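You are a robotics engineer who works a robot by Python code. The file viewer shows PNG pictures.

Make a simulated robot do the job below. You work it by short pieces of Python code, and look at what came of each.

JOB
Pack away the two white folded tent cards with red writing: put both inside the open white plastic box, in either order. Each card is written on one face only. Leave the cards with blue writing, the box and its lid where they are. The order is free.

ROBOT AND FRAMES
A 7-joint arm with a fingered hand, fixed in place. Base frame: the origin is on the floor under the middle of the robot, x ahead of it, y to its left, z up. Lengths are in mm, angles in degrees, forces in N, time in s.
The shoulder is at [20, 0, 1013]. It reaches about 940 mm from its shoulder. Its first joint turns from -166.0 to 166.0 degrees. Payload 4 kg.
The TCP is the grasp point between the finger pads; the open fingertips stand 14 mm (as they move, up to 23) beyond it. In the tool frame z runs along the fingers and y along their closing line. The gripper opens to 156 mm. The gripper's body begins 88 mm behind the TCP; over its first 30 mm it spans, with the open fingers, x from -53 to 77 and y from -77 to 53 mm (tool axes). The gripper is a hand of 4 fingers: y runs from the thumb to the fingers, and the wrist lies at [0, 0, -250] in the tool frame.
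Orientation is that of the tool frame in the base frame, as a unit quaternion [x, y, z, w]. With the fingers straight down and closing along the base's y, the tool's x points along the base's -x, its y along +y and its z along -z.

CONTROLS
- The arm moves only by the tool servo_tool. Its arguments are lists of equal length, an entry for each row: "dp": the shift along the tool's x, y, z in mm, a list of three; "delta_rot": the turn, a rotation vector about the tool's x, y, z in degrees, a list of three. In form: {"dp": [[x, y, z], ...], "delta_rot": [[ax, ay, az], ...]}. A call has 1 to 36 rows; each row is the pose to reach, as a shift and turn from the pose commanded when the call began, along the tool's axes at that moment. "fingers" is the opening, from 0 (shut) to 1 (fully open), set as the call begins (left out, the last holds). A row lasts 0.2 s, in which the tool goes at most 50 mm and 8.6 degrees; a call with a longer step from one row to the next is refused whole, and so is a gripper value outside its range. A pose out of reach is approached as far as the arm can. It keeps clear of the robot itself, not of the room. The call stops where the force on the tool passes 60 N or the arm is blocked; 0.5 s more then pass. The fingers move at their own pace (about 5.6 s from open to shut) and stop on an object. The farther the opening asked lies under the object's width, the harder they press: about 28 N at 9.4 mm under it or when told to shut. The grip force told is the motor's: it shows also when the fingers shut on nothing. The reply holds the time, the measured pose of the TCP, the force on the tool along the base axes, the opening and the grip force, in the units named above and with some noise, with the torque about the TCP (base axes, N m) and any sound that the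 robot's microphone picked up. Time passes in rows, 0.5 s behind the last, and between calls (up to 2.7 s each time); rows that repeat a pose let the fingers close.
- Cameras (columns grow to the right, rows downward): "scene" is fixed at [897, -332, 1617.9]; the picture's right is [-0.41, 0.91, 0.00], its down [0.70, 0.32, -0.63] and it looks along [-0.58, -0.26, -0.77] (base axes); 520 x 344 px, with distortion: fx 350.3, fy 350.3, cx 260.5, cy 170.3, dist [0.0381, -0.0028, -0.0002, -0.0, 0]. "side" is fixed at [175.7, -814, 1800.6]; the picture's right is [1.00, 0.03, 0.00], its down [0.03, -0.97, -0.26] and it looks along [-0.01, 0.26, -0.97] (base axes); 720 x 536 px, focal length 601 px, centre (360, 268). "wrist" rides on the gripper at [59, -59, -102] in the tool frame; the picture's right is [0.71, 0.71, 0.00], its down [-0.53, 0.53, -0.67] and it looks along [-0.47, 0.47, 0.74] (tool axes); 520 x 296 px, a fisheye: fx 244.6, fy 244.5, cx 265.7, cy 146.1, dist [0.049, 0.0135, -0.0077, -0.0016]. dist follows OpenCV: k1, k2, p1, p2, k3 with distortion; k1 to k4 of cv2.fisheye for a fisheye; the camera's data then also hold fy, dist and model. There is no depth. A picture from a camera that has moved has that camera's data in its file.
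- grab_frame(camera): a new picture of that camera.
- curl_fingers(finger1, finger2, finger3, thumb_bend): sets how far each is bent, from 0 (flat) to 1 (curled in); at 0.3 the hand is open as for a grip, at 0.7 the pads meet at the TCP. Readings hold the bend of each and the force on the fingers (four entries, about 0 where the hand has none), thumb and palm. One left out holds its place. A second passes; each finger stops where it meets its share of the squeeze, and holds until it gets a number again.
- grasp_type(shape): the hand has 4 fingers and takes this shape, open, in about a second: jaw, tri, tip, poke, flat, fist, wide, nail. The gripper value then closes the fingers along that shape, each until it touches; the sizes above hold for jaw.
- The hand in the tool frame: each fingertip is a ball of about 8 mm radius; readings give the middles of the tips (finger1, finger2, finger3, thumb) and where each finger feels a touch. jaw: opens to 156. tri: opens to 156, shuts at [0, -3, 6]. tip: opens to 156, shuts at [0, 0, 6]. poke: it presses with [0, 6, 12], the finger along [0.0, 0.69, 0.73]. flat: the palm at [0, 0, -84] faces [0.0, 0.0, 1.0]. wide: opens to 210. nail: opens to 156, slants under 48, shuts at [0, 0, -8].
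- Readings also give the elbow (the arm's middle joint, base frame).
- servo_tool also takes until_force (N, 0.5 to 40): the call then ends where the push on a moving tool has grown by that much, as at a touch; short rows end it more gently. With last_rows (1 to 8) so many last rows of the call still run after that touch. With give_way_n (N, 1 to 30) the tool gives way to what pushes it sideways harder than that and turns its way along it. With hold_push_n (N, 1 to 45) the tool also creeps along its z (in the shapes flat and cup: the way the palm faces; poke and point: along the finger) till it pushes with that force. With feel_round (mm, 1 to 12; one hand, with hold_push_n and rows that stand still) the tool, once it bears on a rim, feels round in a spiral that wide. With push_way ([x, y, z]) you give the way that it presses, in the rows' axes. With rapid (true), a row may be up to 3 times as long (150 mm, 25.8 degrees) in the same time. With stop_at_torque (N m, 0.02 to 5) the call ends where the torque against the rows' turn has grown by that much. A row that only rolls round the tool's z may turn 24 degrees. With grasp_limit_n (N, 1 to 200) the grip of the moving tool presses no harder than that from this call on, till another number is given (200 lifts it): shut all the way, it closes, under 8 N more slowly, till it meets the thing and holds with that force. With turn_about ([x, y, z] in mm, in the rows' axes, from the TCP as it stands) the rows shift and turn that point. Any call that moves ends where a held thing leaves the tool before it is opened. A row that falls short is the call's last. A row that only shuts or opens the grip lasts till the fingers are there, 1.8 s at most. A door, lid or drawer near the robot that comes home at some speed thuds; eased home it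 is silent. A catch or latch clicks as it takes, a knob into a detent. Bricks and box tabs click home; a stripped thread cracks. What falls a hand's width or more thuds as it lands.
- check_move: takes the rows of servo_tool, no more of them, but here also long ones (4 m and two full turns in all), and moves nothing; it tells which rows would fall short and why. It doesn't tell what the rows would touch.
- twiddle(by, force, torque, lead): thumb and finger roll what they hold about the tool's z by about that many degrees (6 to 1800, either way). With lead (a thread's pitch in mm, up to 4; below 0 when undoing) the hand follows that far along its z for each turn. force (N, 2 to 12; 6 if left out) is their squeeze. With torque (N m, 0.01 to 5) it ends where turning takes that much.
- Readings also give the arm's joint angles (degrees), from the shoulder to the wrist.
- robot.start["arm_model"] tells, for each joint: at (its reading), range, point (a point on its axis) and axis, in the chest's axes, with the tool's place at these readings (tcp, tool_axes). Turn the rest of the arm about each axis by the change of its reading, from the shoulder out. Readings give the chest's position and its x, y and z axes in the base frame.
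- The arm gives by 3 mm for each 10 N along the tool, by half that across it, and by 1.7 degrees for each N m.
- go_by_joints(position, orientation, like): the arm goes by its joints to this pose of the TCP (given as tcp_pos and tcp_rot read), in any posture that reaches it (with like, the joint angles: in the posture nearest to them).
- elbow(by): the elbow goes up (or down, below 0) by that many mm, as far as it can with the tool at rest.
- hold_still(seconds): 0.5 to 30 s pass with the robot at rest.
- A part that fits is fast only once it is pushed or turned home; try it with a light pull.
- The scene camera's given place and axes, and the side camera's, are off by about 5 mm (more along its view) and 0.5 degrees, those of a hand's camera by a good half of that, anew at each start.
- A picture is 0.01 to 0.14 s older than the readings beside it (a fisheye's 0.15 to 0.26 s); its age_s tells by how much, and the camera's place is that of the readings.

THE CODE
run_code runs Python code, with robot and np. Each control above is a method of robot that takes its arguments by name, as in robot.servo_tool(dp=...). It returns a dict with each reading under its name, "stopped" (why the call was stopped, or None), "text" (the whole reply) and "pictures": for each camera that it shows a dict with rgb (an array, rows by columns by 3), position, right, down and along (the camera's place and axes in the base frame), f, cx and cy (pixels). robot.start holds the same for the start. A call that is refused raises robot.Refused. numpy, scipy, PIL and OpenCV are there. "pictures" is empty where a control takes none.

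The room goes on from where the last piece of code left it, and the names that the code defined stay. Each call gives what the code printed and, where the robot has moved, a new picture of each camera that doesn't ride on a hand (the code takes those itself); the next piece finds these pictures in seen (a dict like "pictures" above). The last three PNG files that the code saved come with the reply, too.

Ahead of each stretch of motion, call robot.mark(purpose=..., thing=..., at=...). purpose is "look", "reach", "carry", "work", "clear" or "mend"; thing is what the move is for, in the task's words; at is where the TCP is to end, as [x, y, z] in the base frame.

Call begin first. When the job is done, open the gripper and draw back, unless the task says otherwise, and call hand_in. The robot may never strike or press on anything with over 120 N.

Request:
begin()

```text
The code runs in /workdir/runs/start0.
clock: 0.0
tcp_pos: [-84.0, -488.7, 1051.9]
tcp_rot: [0.001, 1.0, -0.001, 0.0]
wrist_force: [0.8, 0.1, 0.0]
moment: [0.01, 0.01, -0.01]
finger_gap: 156.0
finger_force: 0.0
shape: jaw
bend: [0.3, 0.3, 0.3, 0.3]
finger forces: [0.0, 0.1, 0.1, 0.0, 0.0, 0.0]
fingertips: [[86.1, 0.1, 6.1], [0.0, 86.9, 5.6], [-86.6, -0.5, 5.5], [-0.4, -86.1, 6.3]]
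joint angles: [-26.8, -50.1, -87.0, 80.0, 129.1, -98.6, 21.0]
elbow: [-183.8, -143.1, 1223.7]
chest position: [-0.7, -1.2, 1013.7]
chest axes: [[1.0, 0.0, 0.0], [0.0, 1.0, 0.0], [0.0, 0.0, 1.0]]
at 0 s; pictures: scene, side
```

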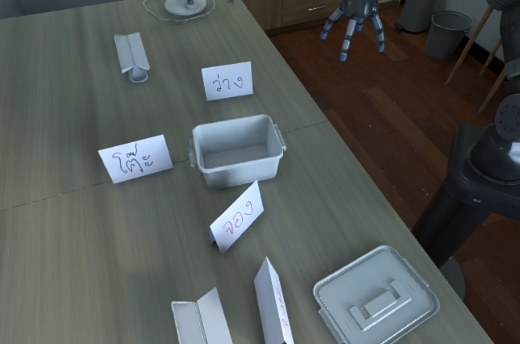

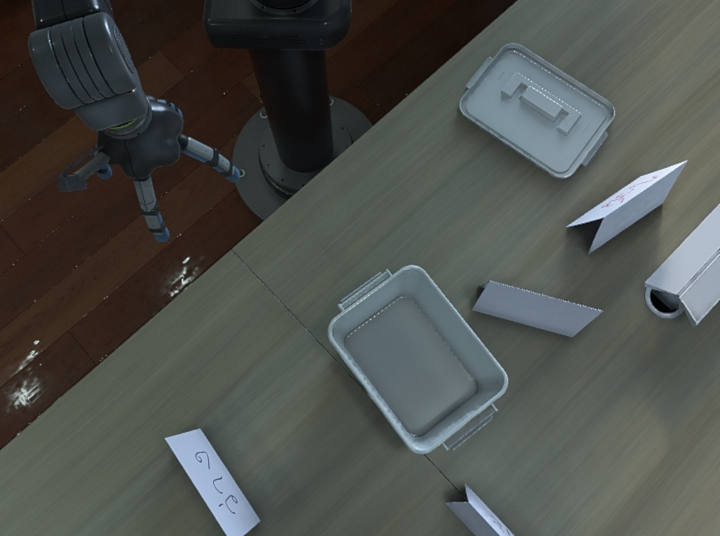

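```python
from PIL import Image
import cv2
S=robot.start
print(S.keys())
for k,p in S['pictures'].items():
    print(k,{a:b for a,b in p.items() if a!='rgb'},p['rgb'].shape)
print(S['arm_model'])
def up(img,box,s,name):
    x0,y0,x1,y1=box
    im=cv2.resize(img[y0:y1,x0:x1],None,fx=s,fy=s,interpolation=cv2.INTER_CUBIC)
    Image.fromarray(im).save(name)
up(S['pictures']['scene']['rgb'],(0,0,520,344),3,'a.png')
up(S['pictures']['side']['rgb'],(0,0,720,536),2,'b.png')
w=robot.grab_frame(camera='wrist')
print(w['text'])
p=w['pictures']['wrist']
print({a:b for a,b in p.items() if a!='rgb'})
up(p['rgb'],(0,0,520,296),3,'c.png')
```

```text
dict_keys(['stopped', 'text', 'clock', 'tcp_pos', 'tcp_rot', 'wrist_force', 'moment', 'finger_gap', 'finger_force', 'shape', 'bend', 'finger forces', 'fingertips', 'joint angles', 'elbow', 'chest position', 'chest axes', 'pictures', 'arm_model'])
scene {'position': array([ 897. , -332. , 1617.9]), 'right': array([-0.4125,  0.911 ,  0.    ]), 'down': array([ 0.7038,  0.3187, -0.6349]), 'along': array([-0.5784, -0.2619, -0.7726]), 'f': 350.3, 'cx': 260.5, 'cy': 170.3, 'fy': 350.3, 'dist': array([ 0.0381, -0.0028, -0.0002, -0.    ,  0.    ]), 'model': 'radial', 'age_s': 0.096} (344, 520, 3)
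wrist {'position': array([-141.9, -548.2, 1153.8]), 'right': array([-0.7065,  0.7077, -0.0009]), 'down': array([0.5268, 0.5268, 0.667 ]), 'along': array([ 0.4725,  0.4708, -0.745 ]), 'f': 244.6, 'cx': 265.7, 'cy': 146.1, 'fy': 244.5, 'dist': array([ 0.049 ,  0.0135, -0.0077, -0.0016]), 'model': 'fisheye', 'age_s': 0.198} (296, 520, 3)
side {'position': array([ 175.7, -814. , 1800.6]), 'right': array([0.9996, 0.0275, 0.    ]), 'down': array([ 0.0266, -0.9656, -0.2586]), 'along': array([-0.0071,  0.2585, -0.966 ]), 'f': 601.0, 'cx': 360.0, 'cy': 268.0, 'age_s': 0.087} (536, 720, 3)
{'at': [-26.79, -50.15, -86.97, 80.0, 129.13, -98.63, 21.05], 'range': [[-164.0, 164.0], [-84.0, 118.0], [-147.0, 147.0], [2.0, 147.0], [-164.0, 164.0], [-115.0, 55.0], [-172.0, 172.0]], 'point': [[20.0, 0.0, -164.7], [20.0, 0.0, 0.0], [-47.0, -33.8, 62.6], [-185.3, -145.3, 210.2], [-172.3, -260.0, 251.1], [-84.6, -488.6, 288.6], [-84.6, -488.7, 218.6]], 'axis': [[0.0, 0.0, -1.0], [-0.4507, 0.8927, 0.0], [-0.6853, -0.346, 0.6408], [0.5475, 0.3356, 0.7666], [0.354, -0.9229, 0.1512], [-0.9337, -0.3581, 0.0002], [0.0002, -0.0011, -1.0]], 'slides': [False, False, False, False, False, False, False], 'tcp': [-84.5, -488.9, 38.2], 'tool_axes': [[-1.0, 0.0011, -0.0002], [0.0011, 1.0, -0.0011], [0.0002, -0.0011, -1.0]]}
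taken
{'position': array([-141.9, -548.2, 1153.8]), 'right': array([-0.7065,  0.7077, -0.0009]), 'down': array([0.5268, 0.5268, 0.667 ]), 'along': array([ 0.4725,  0.4708, -0.745 ]), 'f': 244.6, 'cx': 265.7, 'cy': 146.1, 'fy': 244.5, 'dist': array([ 0.049 ,  0.0135, -0.0077, -0.0016]), 'model': 'fisheye', 'age_s': 0.198}
at 0 s; pictures: a.png, b.png, c.png
```

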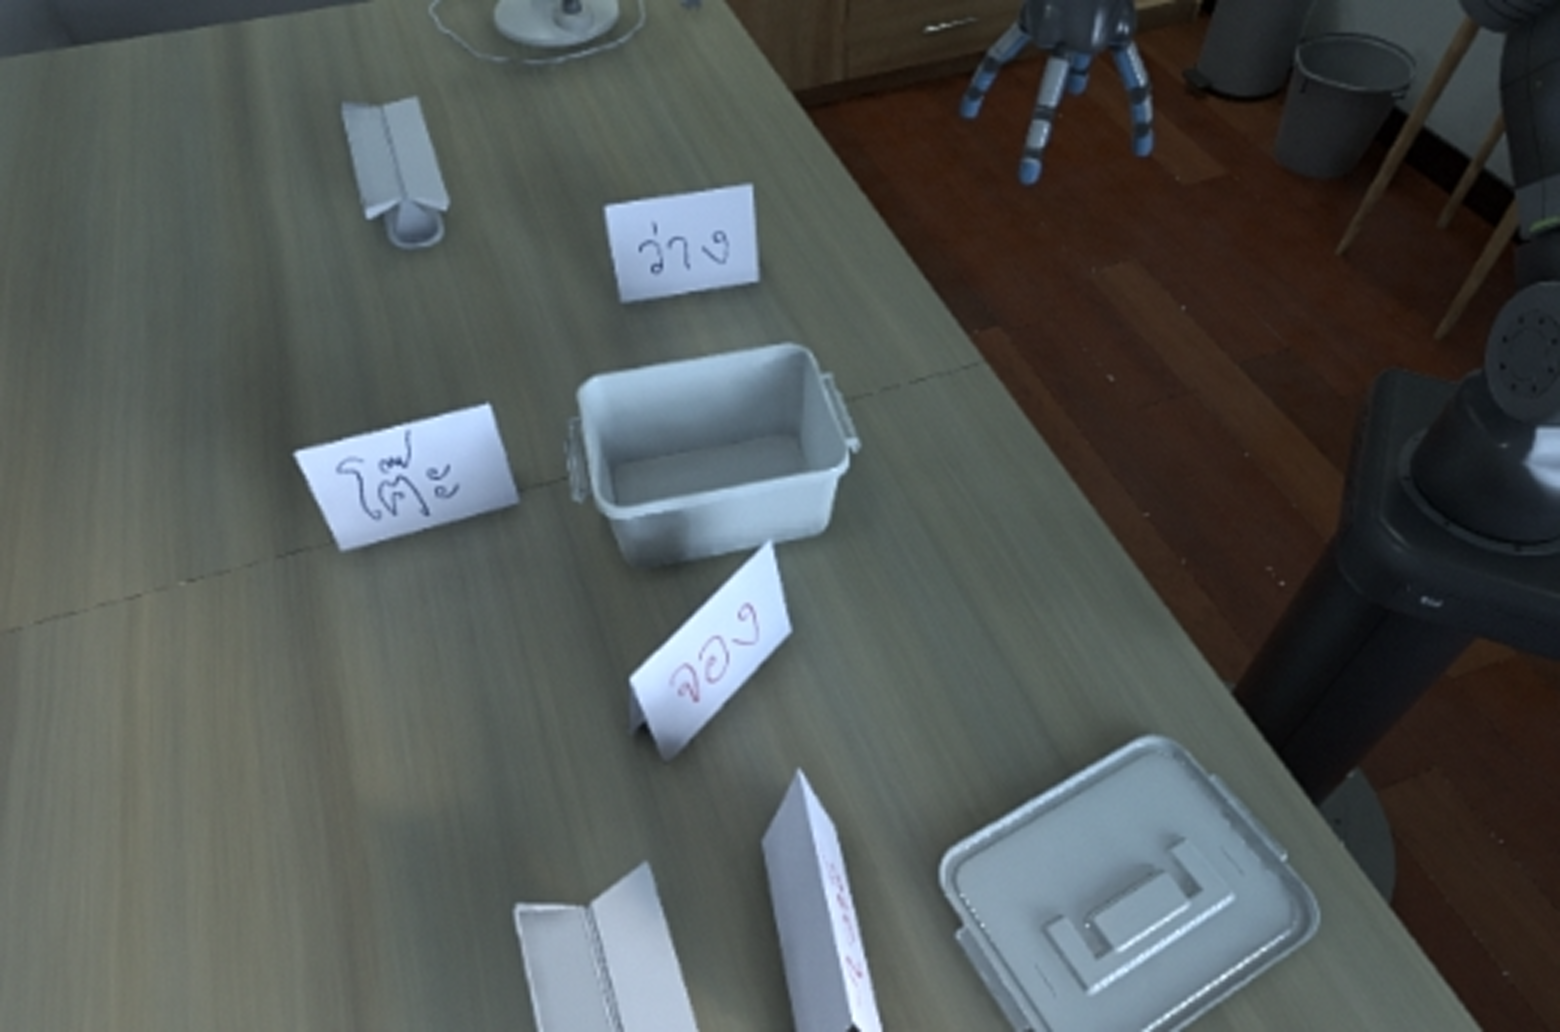

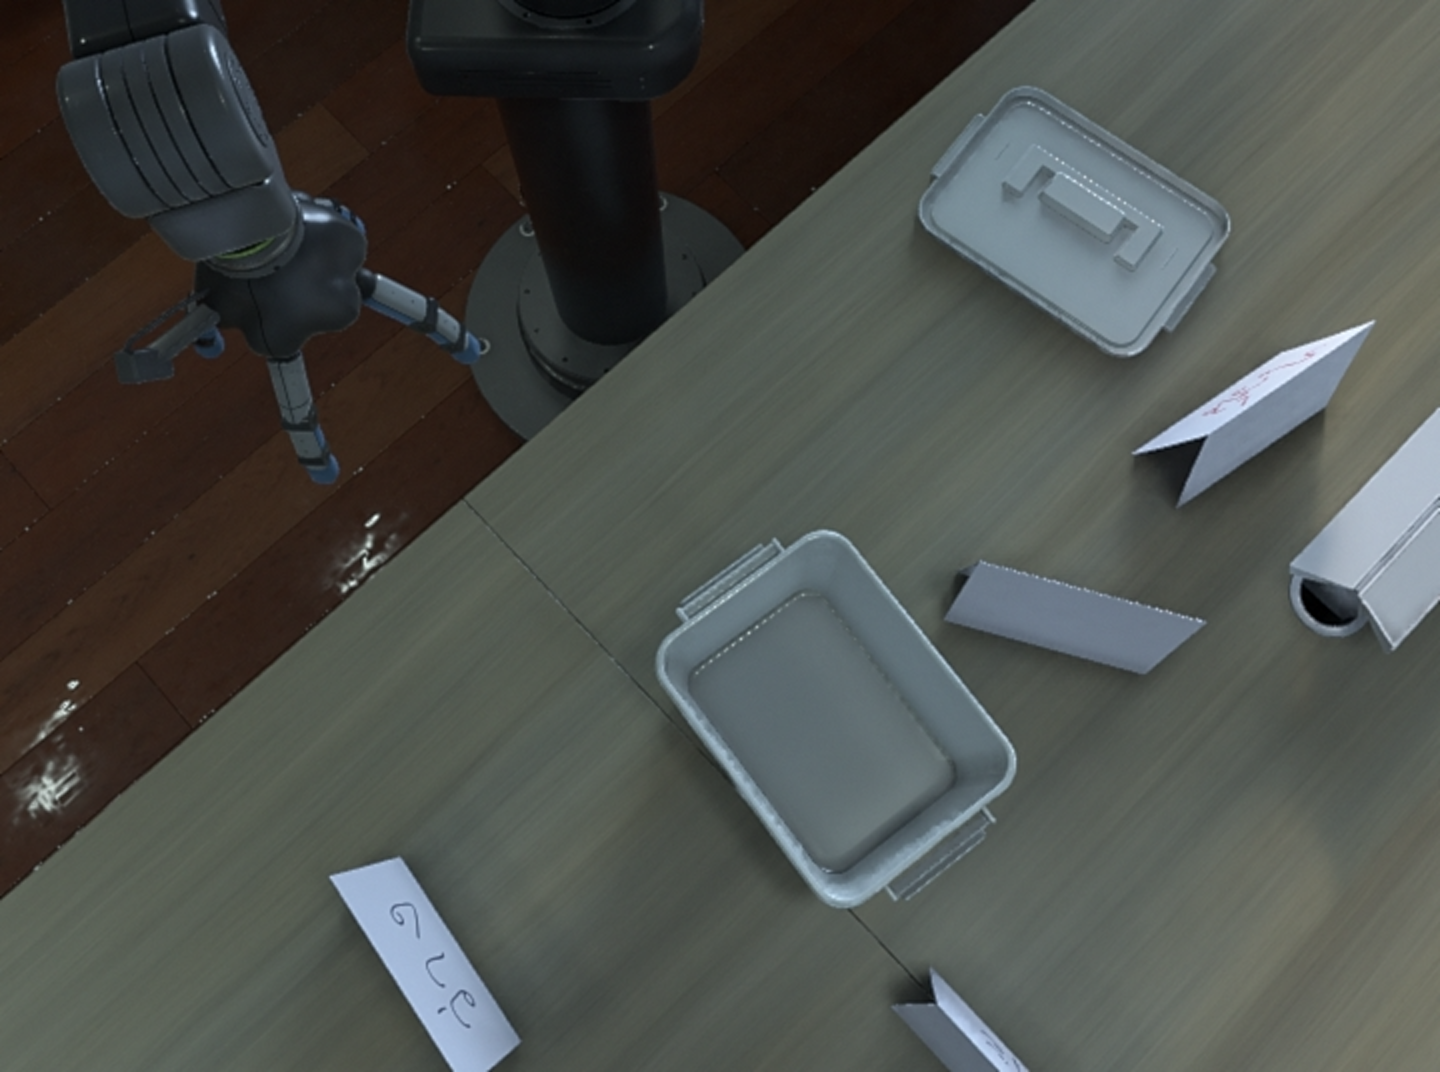

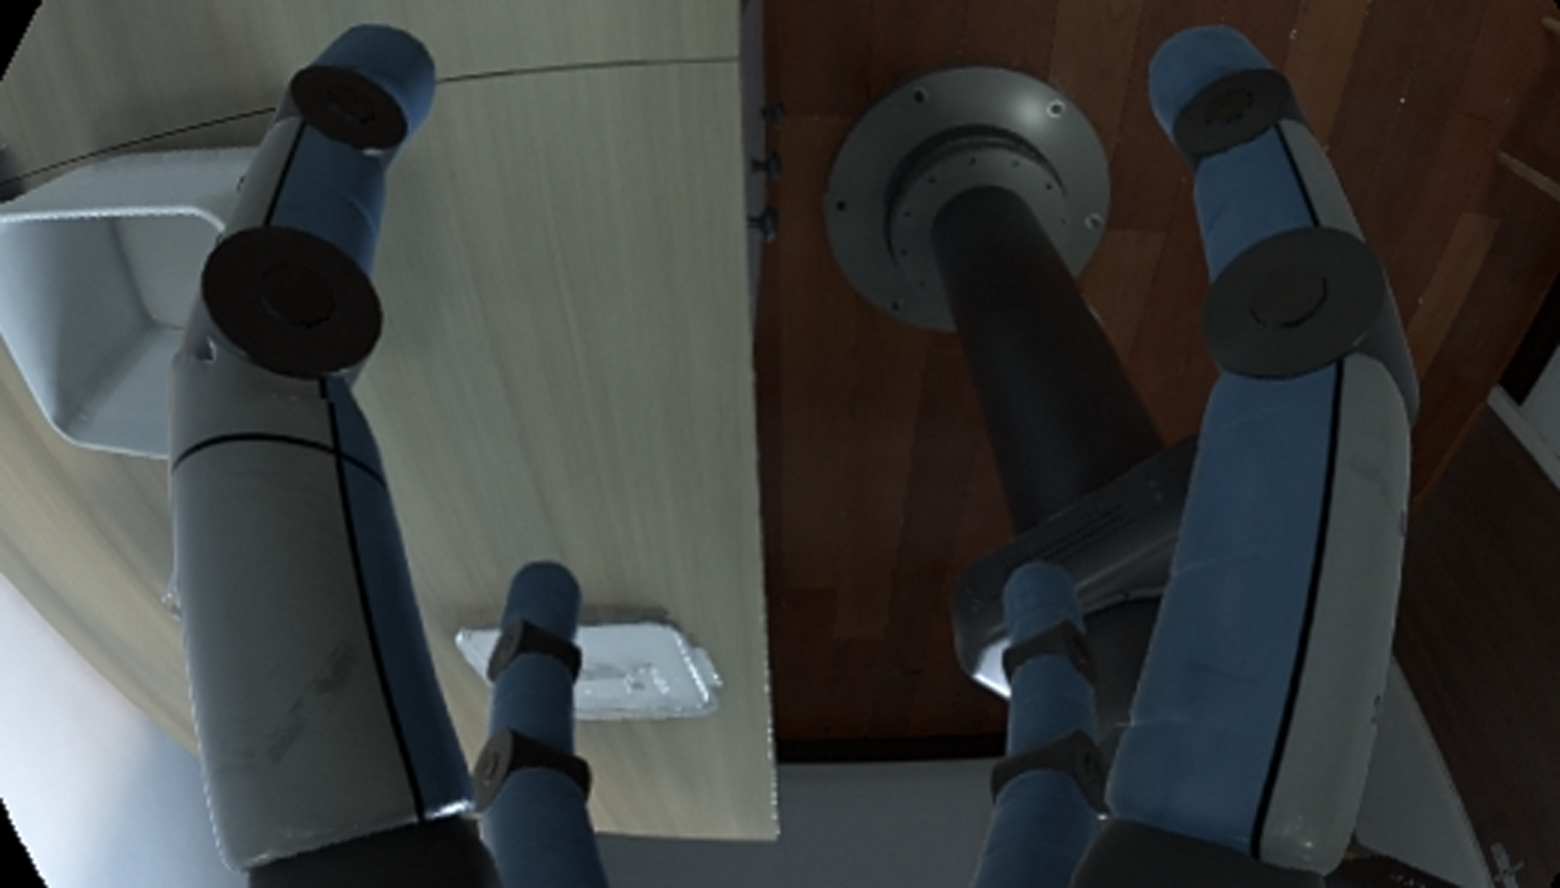

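```python
def avg(cam,n=6):
    ps=[robot.grab_frame(camera=cam)['pictures'][cam] for i in range(n)]
    p=dict(ps[-1]); p['rgb']=np.mean([q['rgb'].astype(float) for q in ps],0).round().astype(np.uint8)
    return p
sc0=avg('scene'); sd0=avg('side')
def crop(img,box,s,name=None,step=10,pts=None):
    x0,y0,x1,y1=box
    im=cv2.resize(img[y0:y1,x0:x1],None,fx=s,fy=s,interpolation=cv2.INTER_CUBIC).copy()
    for x in range((x0//step+1)*step,x1,step):
        X=int((x-x0+.5)*s); cv2.line(im,(X,0),(X,8),(255,255,0),1); cv2.putText(im,str(x),(X-12,20),0,.38,(255,255,0),1)
        for y in range((y0//step+1)*step,y1,step):
            Y=int((y-y0+.5)*s); cv2.circle(im,(X,Y),1,(255,255,0),-1)
    for y in range((y0//step+1)*step,y1,step):
        Y=int((y-y0+.5)*s); cv2.line(im,(0,Y),(8,Y),(255,255,0),1); cv2.putText(im,str(y),(10,Y+4),0,.38,(255,255,0),1)
    if pts is not None:
        for u,v in pts: cv2.drawMarker(im,(int((u-x0+.5)*s),int((v-y0+.5)*s)),(255,0,0),cv2.MARKER_CROSS,10,1)
    if name: Image.fromarray(im).save(name)
    return im
crop(sc0['rgb'],(180,100,320,344),6,'a.png')
crop(sd0['rgb'],(460,140,720,350),6,'b.png')
crop(sd0['rgb'],(310,250,530,470),6,'c.png')
```

```text
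at 0 s; pictures: a.png, b.png, c.png
```

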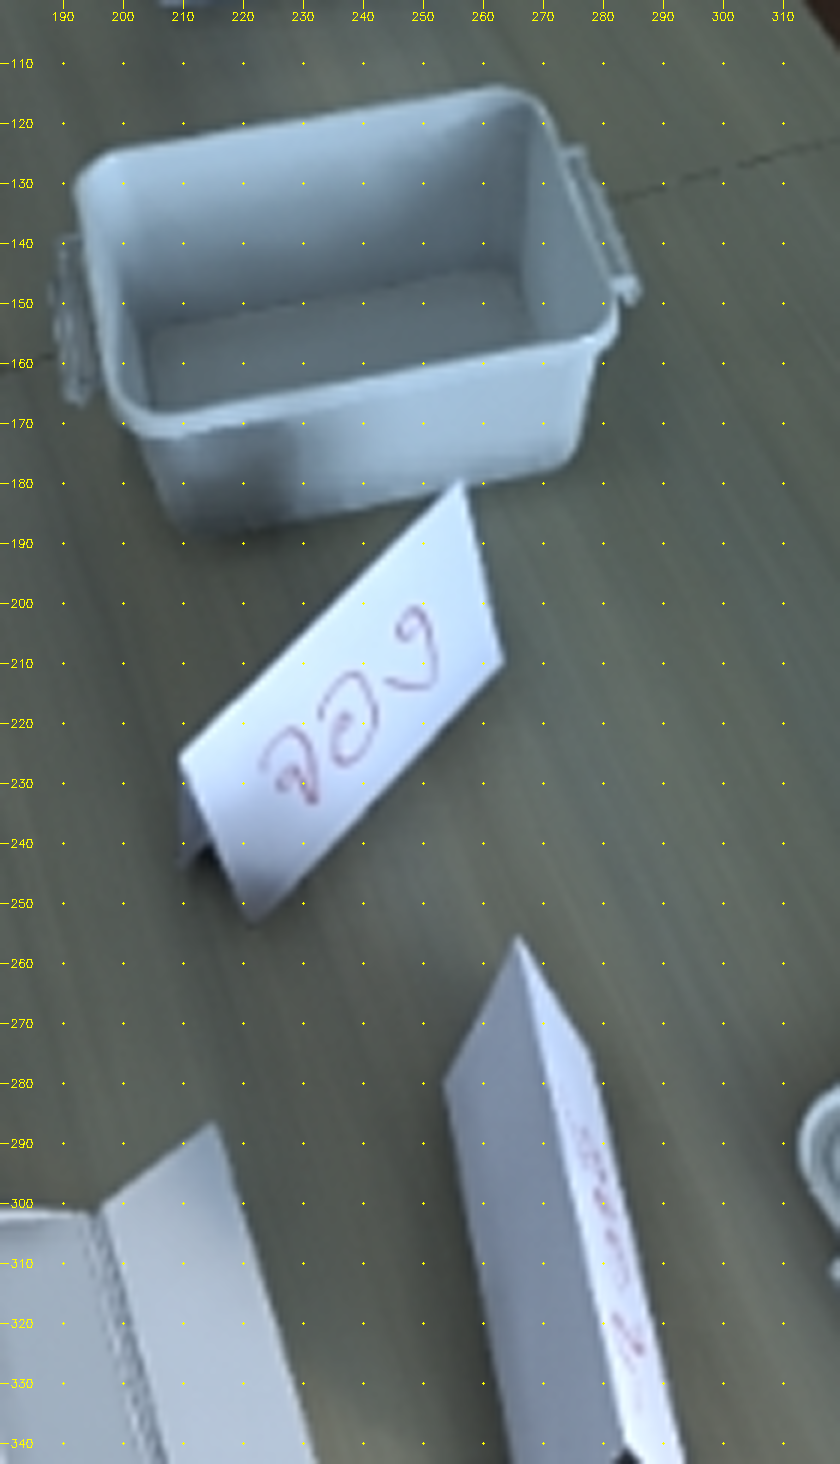

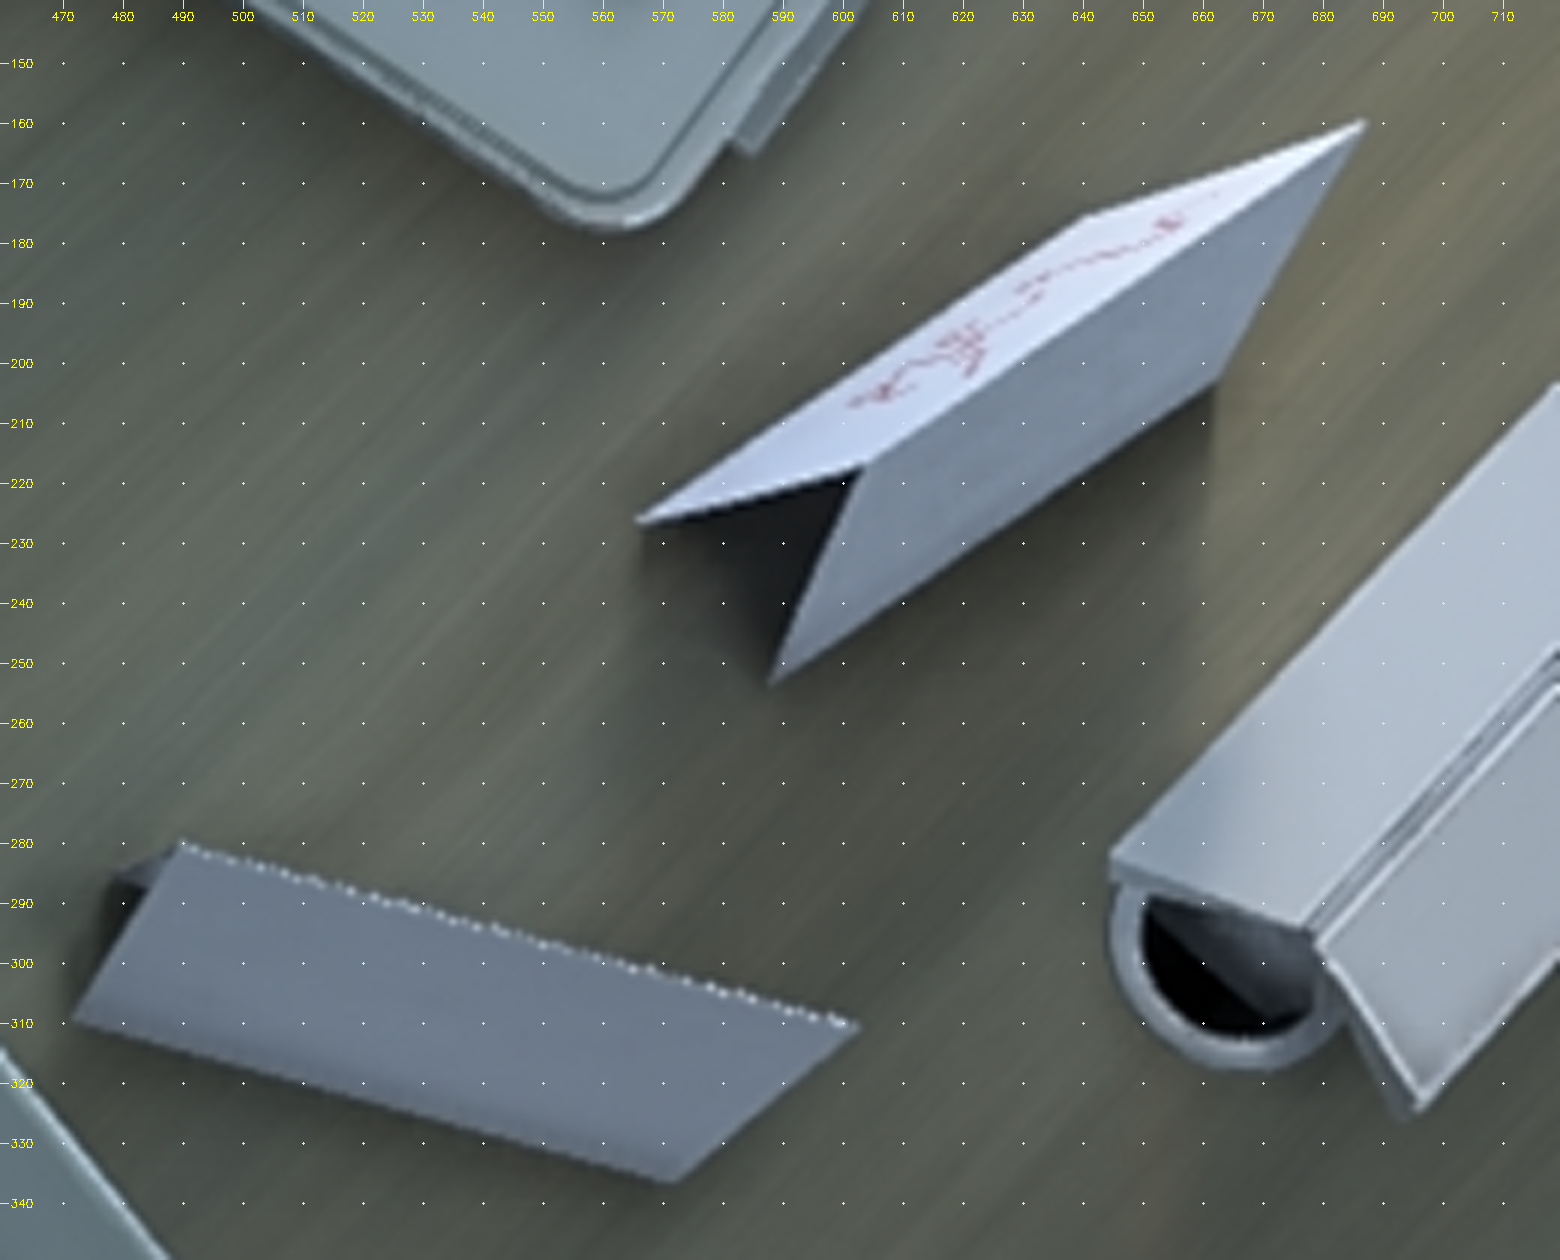

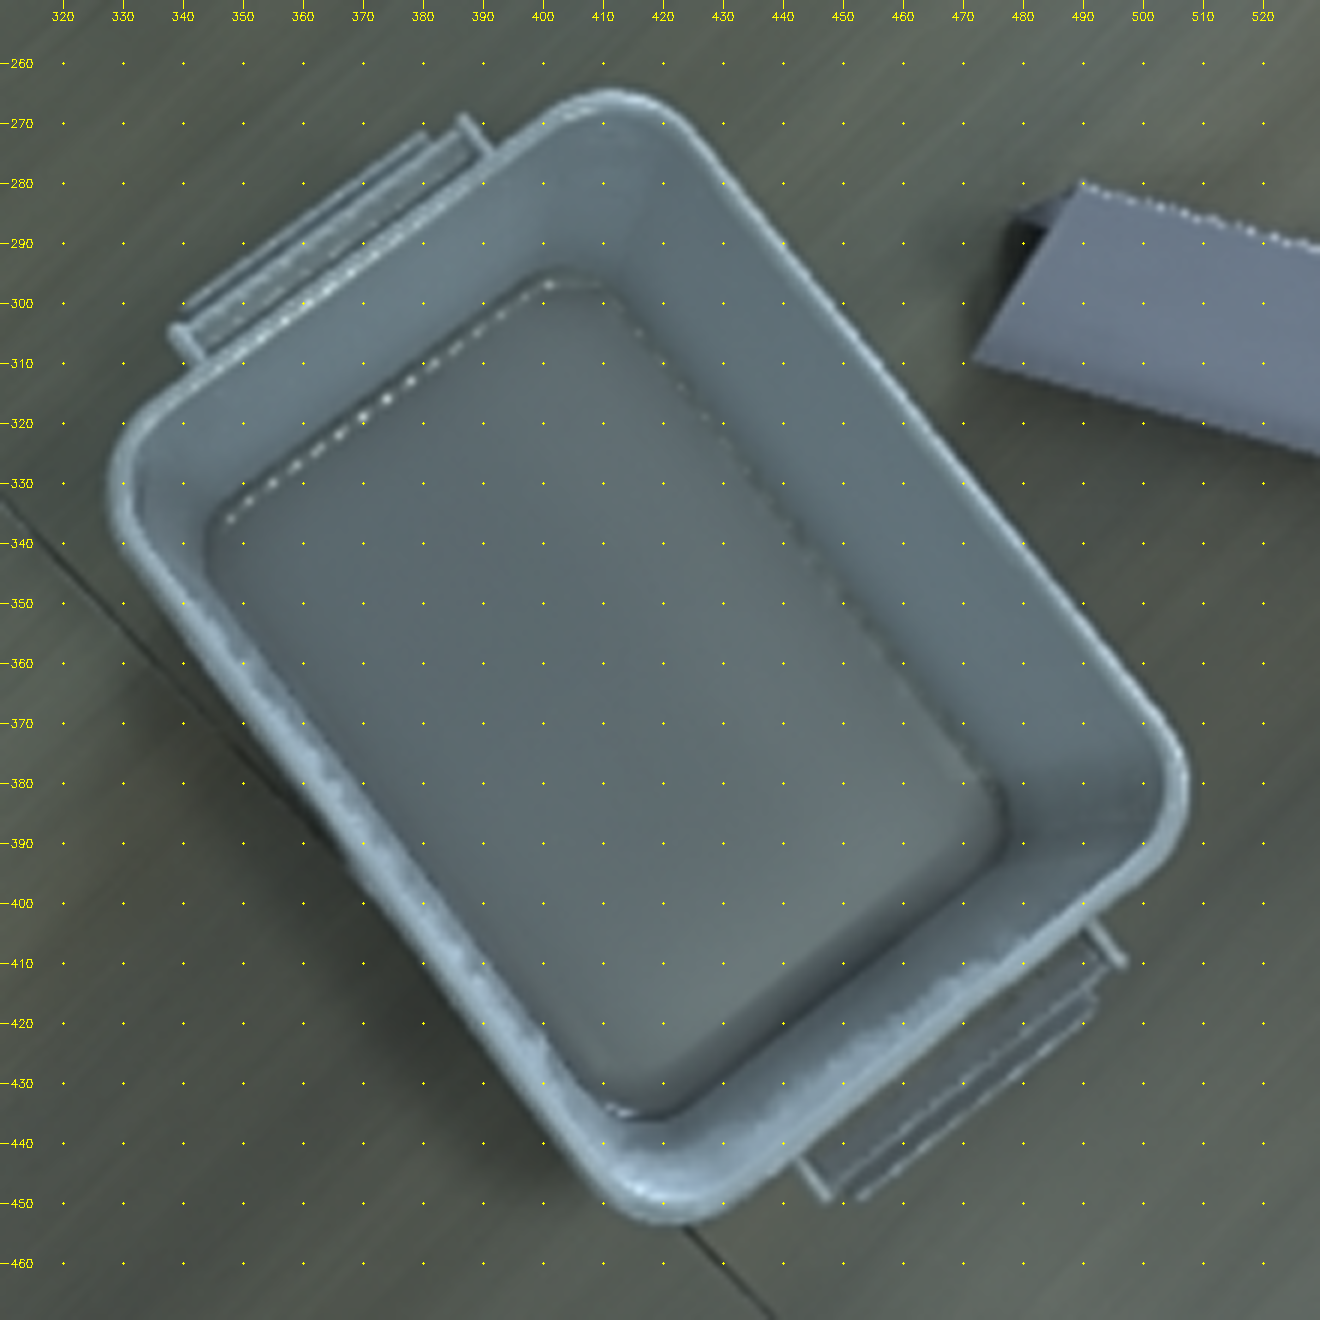

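```python
from scipy.spatial.transform import Rotation as Rot
from scipy.optimize import least_squares
np.set_printoptions(precision=1,suppress=True)
def Kof(p): return np.array([[p['f'],0,p['cx']],[0,p.get('fy',p['f']),p['cy']],[0,0,1.]])
def Rof(p): return np.array([p['right'],p['down'],p['along']],float)
def ray(p,uv):
    uv=np.array(uv,float).reshape(1,1,2)
    if p.get('model')=='fisheye': n=cv2.fisheye.undistortPoints(uv,Kof(p),np.array(p['dist'],float))
    else: n=cv2.undistortPoints(uv,Kof(p),np.array(p.get('dist',np.zeros(5)),float))
    d=Rof(p).T@np.r_[n.ravel(),1]; return np.array(p['position'],float),d/np.linalg.norm(d)
def proj(p,X):
    X=np.array(X,float).reshape(-1,3); c=(X-p['position'])@Rof(p).T
    if p.get('model')=='fisheye':
        r=np.hypot(c[:,0],c[:,1]); th=np.arctan2(r,c[:,2]); k=p['dist']
        td=th*(1+k[0]*th**2+k[1]*th**4+k[2]*th**6+k[3]*th**8)
        return np.c_[p['cx']+p['f']*td*c[:,0]/r,p['cy']+p['fy']*td*c[:,1]/r]
    return cv2.projectPoints(c,np.zeros(3),np.zeros(3),Kof(p),np.array(p.get('dist',np.zeros(5)),float))[0].reshape(-1,2)
def tri(obs):
    A=np.zeros((3,3));b=np.zeros(3);rs=[ray(p,uv) for p,uv in obs]
    for o,d in rs: M=np.eye(3)-np.outer(d,d);A+=M;b+=M@o
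    X=np.linalg.solve(A,b); return X,[round(float(np.linalg.norm(np.cross(X-o,d))),1) for o,d in rs]
def onz(p,uv,z):
    o,d=ray(p,uv); return o+d*(z-o[2])/d[2]
M={'A_top1':((256.3,179.3),(489.7,279.7)),'A_top2':((209.3,225.5),(603,310.5)),
'A_b1f':((263.5,209.8),(477,285.5)),'A_b2b':((209.3,244.5),(572,336.8)),
'B_top1':((265.8,255.3),(603.7,216.8)),'B_top2':((283.7,339.5),(687.5,159.5)),
'B_b1b':((253.3,280),(587.7,253.7)),'B_b1f':((277.8,274.5),(565.2,226.5)),
'h1':((275.5,124),(338.3,304.3)),'h2':((285,148),(386.5,269)),'h3':((191,166),(496.8,410)),'h4':((188.5,139.5),(447.3,449.3)),
'C_t':((250.5,61.3),(165,438.5)),'C_b':((252.7,93.5),(200.5,428.3)),'C_b2':((206.7,100.3),(260,521)),
'D_t':((162.8,134.2),(467,500.5)),'D_b':((172.5,167.3),(465.5,483.5)),'seam':((327.5,120.5),(232.7,249.5))}
P={}
for k,(a,b) in M.items():
    P[k],e=tri([(sc0,a),(sd0,b)]);print(k,P[k],e)
```

```text
A_top1 [ 374.9 -580.5  876.5] [0.3, 0.3]
A_top2 [ 550.5 -625.   876.1] [0.1, 0.1]
A_b1f [ 379.  -558.   746.8] [1.0, 1.0]
A_b2b [ 543.3 -646.6  748.8] [1.0, 1.0]
B_top1 [ 564.4 -469.   874.4] [0.3, 0.3]
B_top2 [ 711.6 -365.1  876.9] [1.2, 1.2]
B_b1b [ 582.8 -494.1  747.7] [0.3, 0.3]
B_b1f [ 544.3 -442.9  749. ] [0.0, 0.0]
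h1 [ 136.3 -623.6  858.1] [1.0, 1.0]
h2 [ 212.5 -560.7  849.7] [0.7, 0.7]
h3 [ 386.9 -780.9  846.8] [1.2, 1.2]
h4 [ 307.3 -839.3  856.4] [0.9, 0.9]
C_t [-114.5 -833.4  874.3] [2.8, 2.8]
C_b [ -96.1 -818.2  746.2] [2.7, 2.7]
C_b2 [  15.1 -961.1  747.3] [2.9, 2.9]
D_t [ 332.9 -909.3  873.1] [0.6, 0.6]
D_b [ 351.4 -894.5  745.9] [2.5, 2.5]
seam [ -66.2 -502.7  748.4] [1.3, 1.3]
at 0 s; pictures: none, as the robot has not moved
```

```python
ZT=748
for k,uv in {'A_b1b':(471.3,309.3),'A_b2b':(572,336.8),'A_b1f':(477,285.5),'B_b2b':(662.5,203),'B_b2f':(640.5,175.3),'B_b1b':(587.7,253.7),'B_b1f':(565.2,226.5)}.items(): print(k,onz(sd0,uv,ZT))
print('A_b2f',onz(sc0,(221.5,254.3),ZT))
def ortho(p,z,c,ang,half=(200,150),s=3):
    a=np.radians(ang);u=np.array([np.cos(a),np.sin(a),0]);v=np.array([-np.sin(a),np.cos(a),0])
    U,V=np.meshgrid(np.arange(-half[0]*s,half[0]*s)/s,-np.arange(-half[1]*s,half[1]*s)/s)
    X=np.array([c[0],c[1],z])+U[...,None]*u+V[...,None]*v
    m=proj(p,X).reshape(*U.shape,2).astype(np.float32)
    im=cv2.remap(p['rgb'],m[...,0],m[...,1],cv2.INTER_CUBIC)
    for x in range(-half[0]//20*20,half[0],20):
        cv2.putText(im,str(x),((x+half[0])*s-12,12),0,.38,(255,255,0),1)
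        for y in range(-half[1]//20*20,half[1],20):
            cv2.circle(im,((x+half[0])*s,(half[1]-y)*s),1,(255,255,0),-1)
    for y in range(-half[1]//20*20,half[1],20): cv2.putText(im,str(y),(2,(half[1]-y)*s+4),0,.38,(255,255,0),1)
    return im
rim_sd=[(411,264.2),(420,266.5),(430,277),(450,301.5),(470,326.5),(490,352),(503,368),(507.8,380),(503,393),(490,403),(470,419.5),(450,436),(433,449.5),(421,453.8),(410,449.5),(390,423),(370,396.5),(350,369.5),(332,345),(327.3,332),(332,319),(350,305),(370,290.5),(400,268.7)]
rim_sc=[(263,113.7),(250,115.5),(230,119),(210,122.5),(198,124.7),(192,131),(193.7,145),(195.5,158),(269.5,116.5),(275,130),(280,143),(282.5,152)]
def sdrr(q,hx,hy,r):
    d=np.abs(q)-[hx-r,hy-r]; return np.linalg.norm(np.maximum(d,0),axis=1)+np.minimum(d.max(1),0)-r
def res(x):
    cx,cy,z,a,hx,hy,r=x
    X=np.array([onz(sd0,uv,z) for uv in rim_sd]+[onz(sc0,uv,z) for uv in rim_sc])[:,:2]-[cx,cy]
    a=np.radians(a);q=X@np.array([[np.cos(a),-np.sin(a)],[np.sin(a),np.cos(a)]])
    return sdrr(q,hx,hy,r)
f=least_squares(res,[260,-700,865,-52,125,90,25]);print(f.x,f.fun)
BX=f.x
Image.fromarray(np.vstack([ortho(sd0,BX[2],BX[:2],BX[3],(180,120)),ortho(sc0,BX[2],BX[:2],BX[3],(180,120))])).save('a.png')
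Image.fromarray(np.vstack([ortho(sd0,752,BX[:2],BX[3],(180,120)),ortho(sc0,752,BX[:2],BX[3],(180,120))])).save('b.png')
crop(sc0['rgb'],(90,50,270,190),7,'c.png',step=50)
```

```text
A_b1b [ 368.1 -603.   748. ]
A_b2b [ 544.2 -647.3  748. ]
A_b1f [ 379.3 -559.1  748. ]
B_b2b [ 729.1 -391.2  748. ]
B_b2f [ 693.2 -336.3  748. ]
B_b1b [ 582.5 -493.9  748. ]
B_b1f [ 544.7 -442.6  748. ]
A_b2f [ 554.3 -601.9  748. ]
[ 259.5 -701.3  868.   -51.6  124.5   94.7   27.6] [ 0.2  0.1 -0.1  0.3  0.2 -0.4 -0.2 -0.2  0.2 -0.4  0.1  0.6  0.5  0.7
  0.3 -0.2  0.3  0.4  0.3 -1.4 -0.6  0.1 -0.1 -0.3  1.   0.7  0.1 -0.7
 -1.3 -2.5 -0.2  1.3  1.   0.2 -0.2  0.1]
at 0 s; pictures: a.png, b.png, c.png
```

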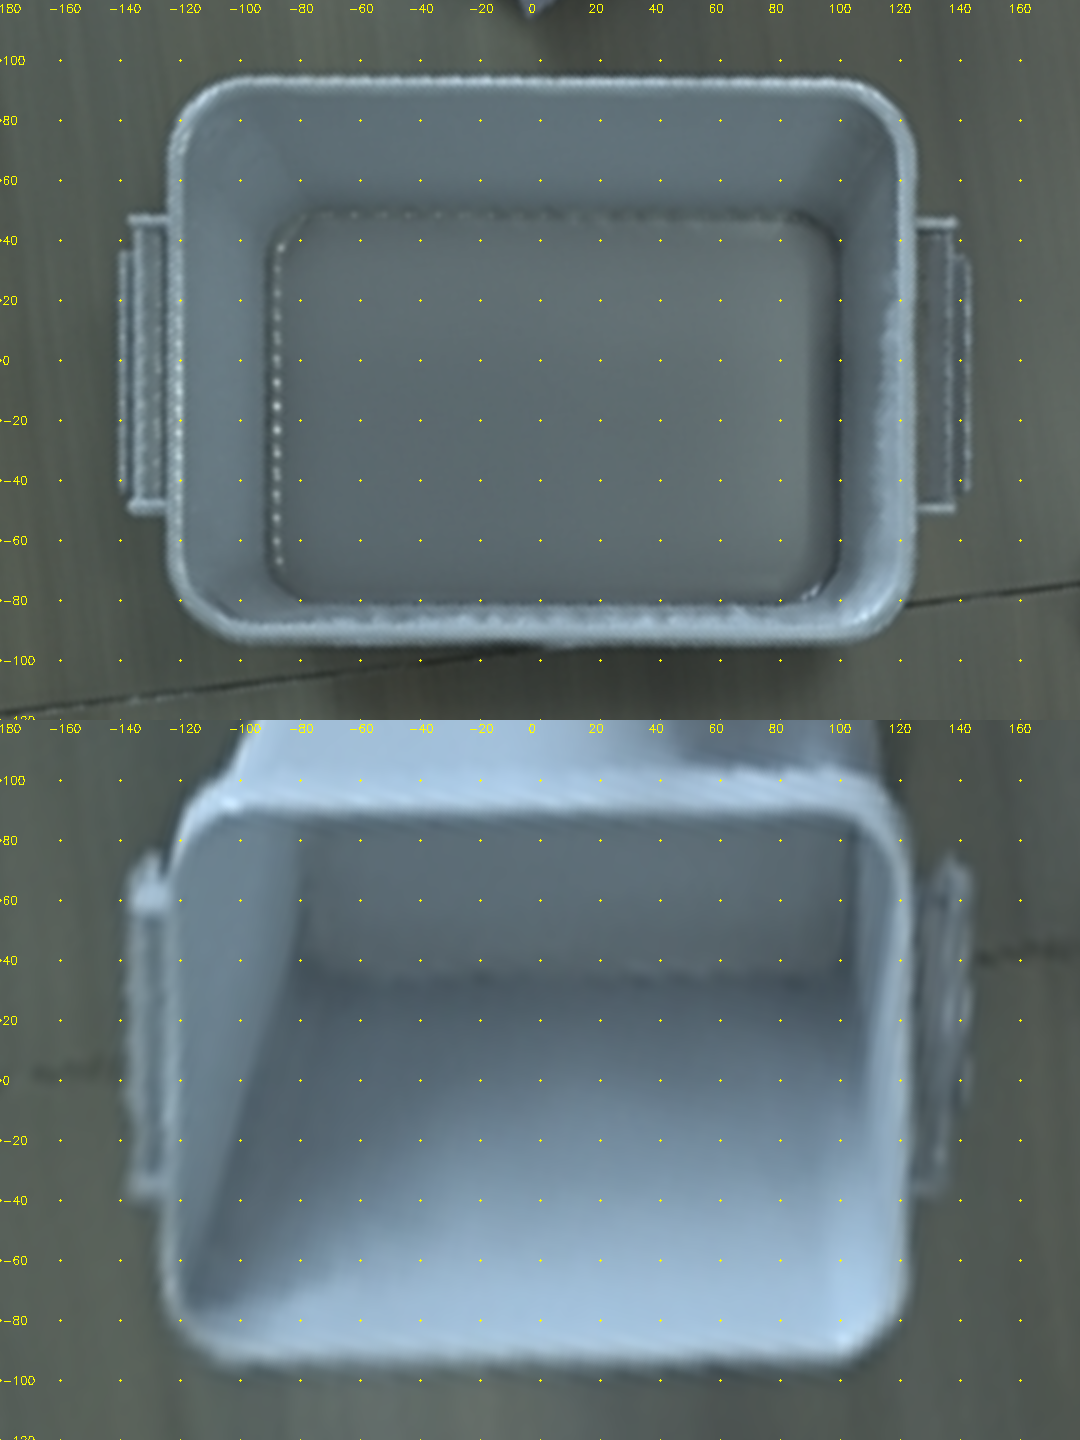

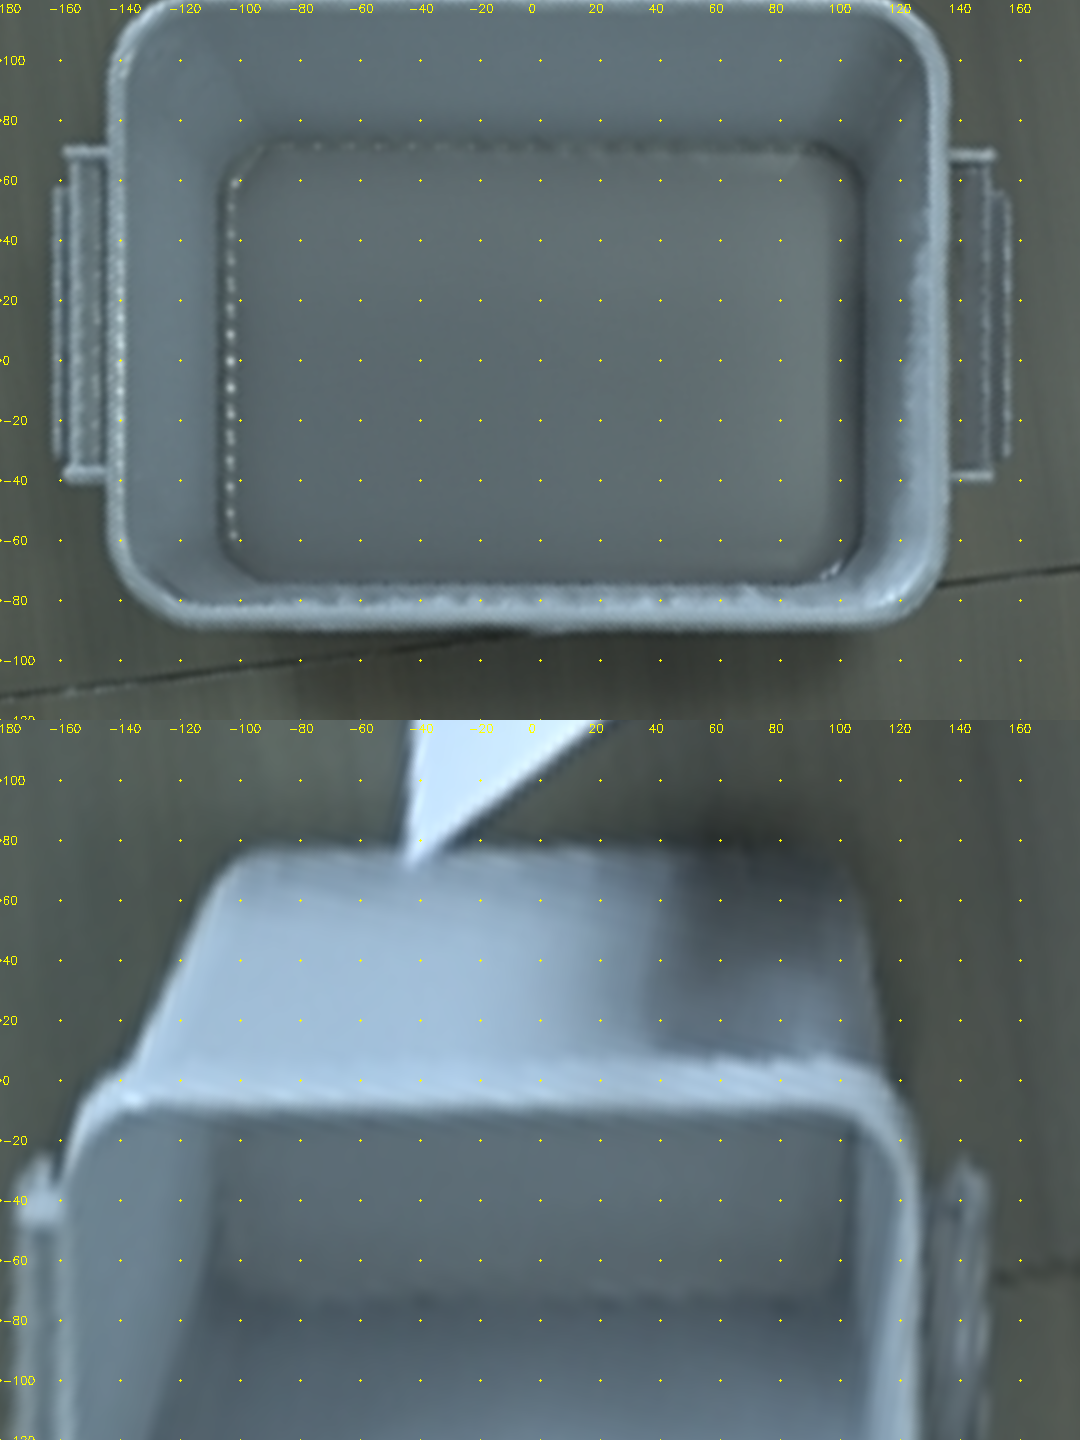

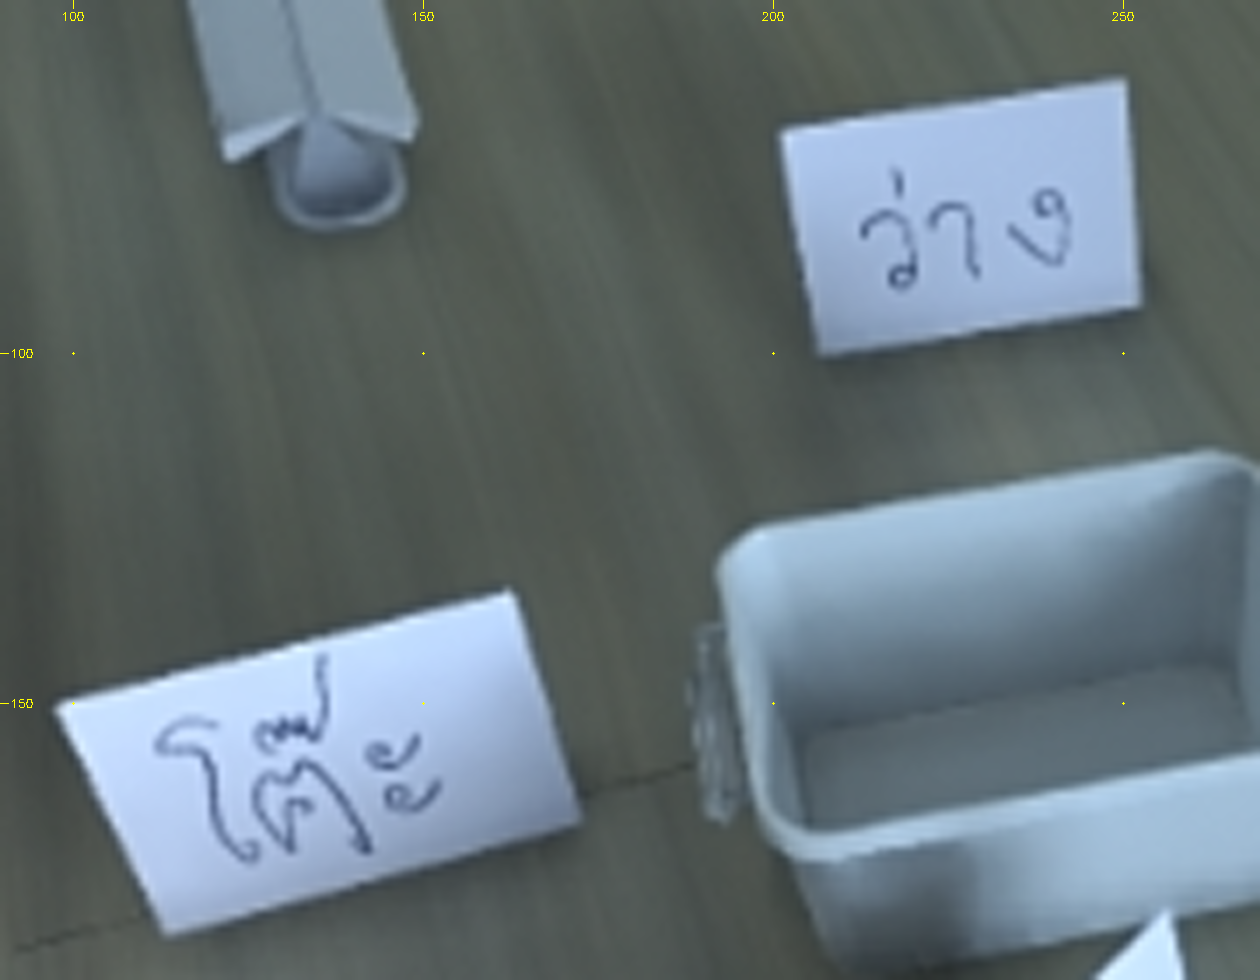

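```python
AM=S['arm_model'];CH=np.array(S['chest position'])
def fk(q):
    R=np.eye(3);t=np.zeros(3);pts=[]
    for i in range(7):
        p=np.array(AM['point'][i]);a=np.array(AM['axis'][i]);a=a/np.linalg.norm(a)
        pts.append(R@p+t+CH)
        Ri=Rot.from_rotvec(a*np.radians(q[i]-AM['at'][i])).as_matrix()
        t=R@(p-Ri@p)+t;R=R@Ri
    return R@np.array(AM['tcp'])+t+CH,R@np.array(AM['tool_axes']).T,np.array(pts)
for q4 in [2,10,15,20,25,30,40,50,60]:
    q=list(AM['at']);q[3]=q4;_,_,pts=fk(q);print(q4,np.linalg.norm(pts[5]-pts[1]).round(1))
SH=fk(AM['at'])[2][1]
def Rz(a): return Rot.from_euler('z',a,degrees=True).as_matrix()
def graspR(ang,phi,th):
    # card frame: u along the ridge (away), v to its left, z up; camera diagonal (1,-1) -> -v
    s=np.sqrt(.5)
    z=np.array([0,0,-1.]); c=np.array([0,-1.,0]); e=np.cross(z,c)  # e = (x+y)/sqrt2
    R0=np.c_[s*(c+e),s*(e-c),z]
    return Rz(ang)@Rot.from_euler('x',-th,degrees=True).as_matrix()@Rot.from_euler('y',-phi,degrees=True).as_matrix()@R0
cA=(P['A_top1']+P['A_top2'])/2;cB=(P['B_top1']+P['B_top2'])/2
aA=-14.1;aB=35.2;aX=BX[3]
print(cA,cB)
for nm,c,a in [('A',cA,aA),('B',cB,aB)]:
    for phi in [15,20,25,30]:
        print(nm,phi,[(th,round(float(np.linalg.norm(c-[0,0,32]-250*graspR(a,phi,th)[:,2]-SH)))) for th in [0,4,8,12,16]])
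cmdP=np.array(S['tcp_pos']);cmdR=Rot.from_quat(S['tcp_rot']).as_matrix()
def rel(poses):
    return dict(dp=[(cmdR.T@(np.array(p)-cmdP)).tolist() for p,R in poses],delta_rot=[Rot.from_matrix(cmdR.T@R).as_rotvec(degrees=True).tolist() for p,R in poses])
for phi,th in [(25,0),(25,4),(28,0)]:
    R=graspR(aA,phi,th);g=cA-[0,0,32]
    print(robot.check_move(**rel([(g-90*R[:,2],R),(g,R)]))['text'])
for phi,th in [(25,8),(25,12),(25,15)]:
    R=graspR(aB,phi,th);g=cB-[0,0,32]
    print(robot.check_move(**rel([(g-90*R[:,2],R),(g,R)]))['text'])
tips=cmdP+np.array(S['fingertips'])@cmdR.T
crop(sc0['rgb'],(300,0,400,80),10,'a.png',pts=proj(sc0,tips))
crop(sd0['rgb'],(50,90,270,260),6,'b.png',pts=proj(sd0,tips))
```

```text
2 691.2
10 693.9
15 693.9
20 692.5
25 689.8
30 685.9
40 674.0
50 657.1
60 635.1
[ 462.7 -602.7  876.3] [ 638.  -417.   875.6]
A 15 [(0, 702), (4, 691), (8, 680), (12, 669), (16, 658)]
A 20 [(0, 687), (4, 675), (8, 664), (12, 653), (16, 643)]
A 25 [(0, 672), (4, 660), (8, 649), (12, 639), (16, 628)]
A 30 [(0, 657), (4, 646), (8, 636), (12, 625), (16, 615)]
B 15 [(0, 728), (4, 712), (8, 696), (12, 680), (16, 664)]
B 20 [(0, 722), (4, 706), (8, 691), (12, 675), (16, 659)]
B 25 [(0, 717), (4, 701), (8, 686), (12, 671), (16, 656)]
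B 30 [(0, 712), (4, 697), (8, 682), (12, 668), (16, 653)]
every row is in reach
fingertips at the last pose, as now bent (base frame): [[397.0, -648.0, 813.0], [426.0, -530.0, 813.0], [533.0, -557.0, 864.0], [503.0, -675.0, 864.0]]
every row is in reach
fingertips at the last pose, as now bent (base frame): [[396.0, -650.0, 817.0], [425.0, -533.0, 809.0], [533.0, -556.0, 860.0], [504.0, -674.0, 868.0]]
every row is in reach
fingertips at the last pose, as now bent (base frame): [[398.0, -649.0, 810.0], [428.0, -531.0, 810.0], [532.0, -557.0, 867.0], [502.0, -675.0, 867.0]]
every row is in reach
fingertips at the last pose, as now bent (base frame): [[632.0, -499.0, 821.0], [562.0, -401.0, 804.0], [648.0, -332.0, 855.0], [718.0, -430.0, 872.0]]
every row is in reach
fingertips at the last pose, as now bent (base frame): [[633.0, -501.0, 826.0], [564.0, -403.0, 800.0], [648.0, -331.0, 851.0], [716.0, -428.0, 876.0]]
every row is in reach
fingertips at the last pose, as now bent (base frame): [[633.0, -501.0, 829.0], [565.0, -405.0, 798.0], [648.0, -331.0, 847.0], [715.0, -427.0, 879.0]]
at 0 s; pictures: scene, side, a.png, b.png
```

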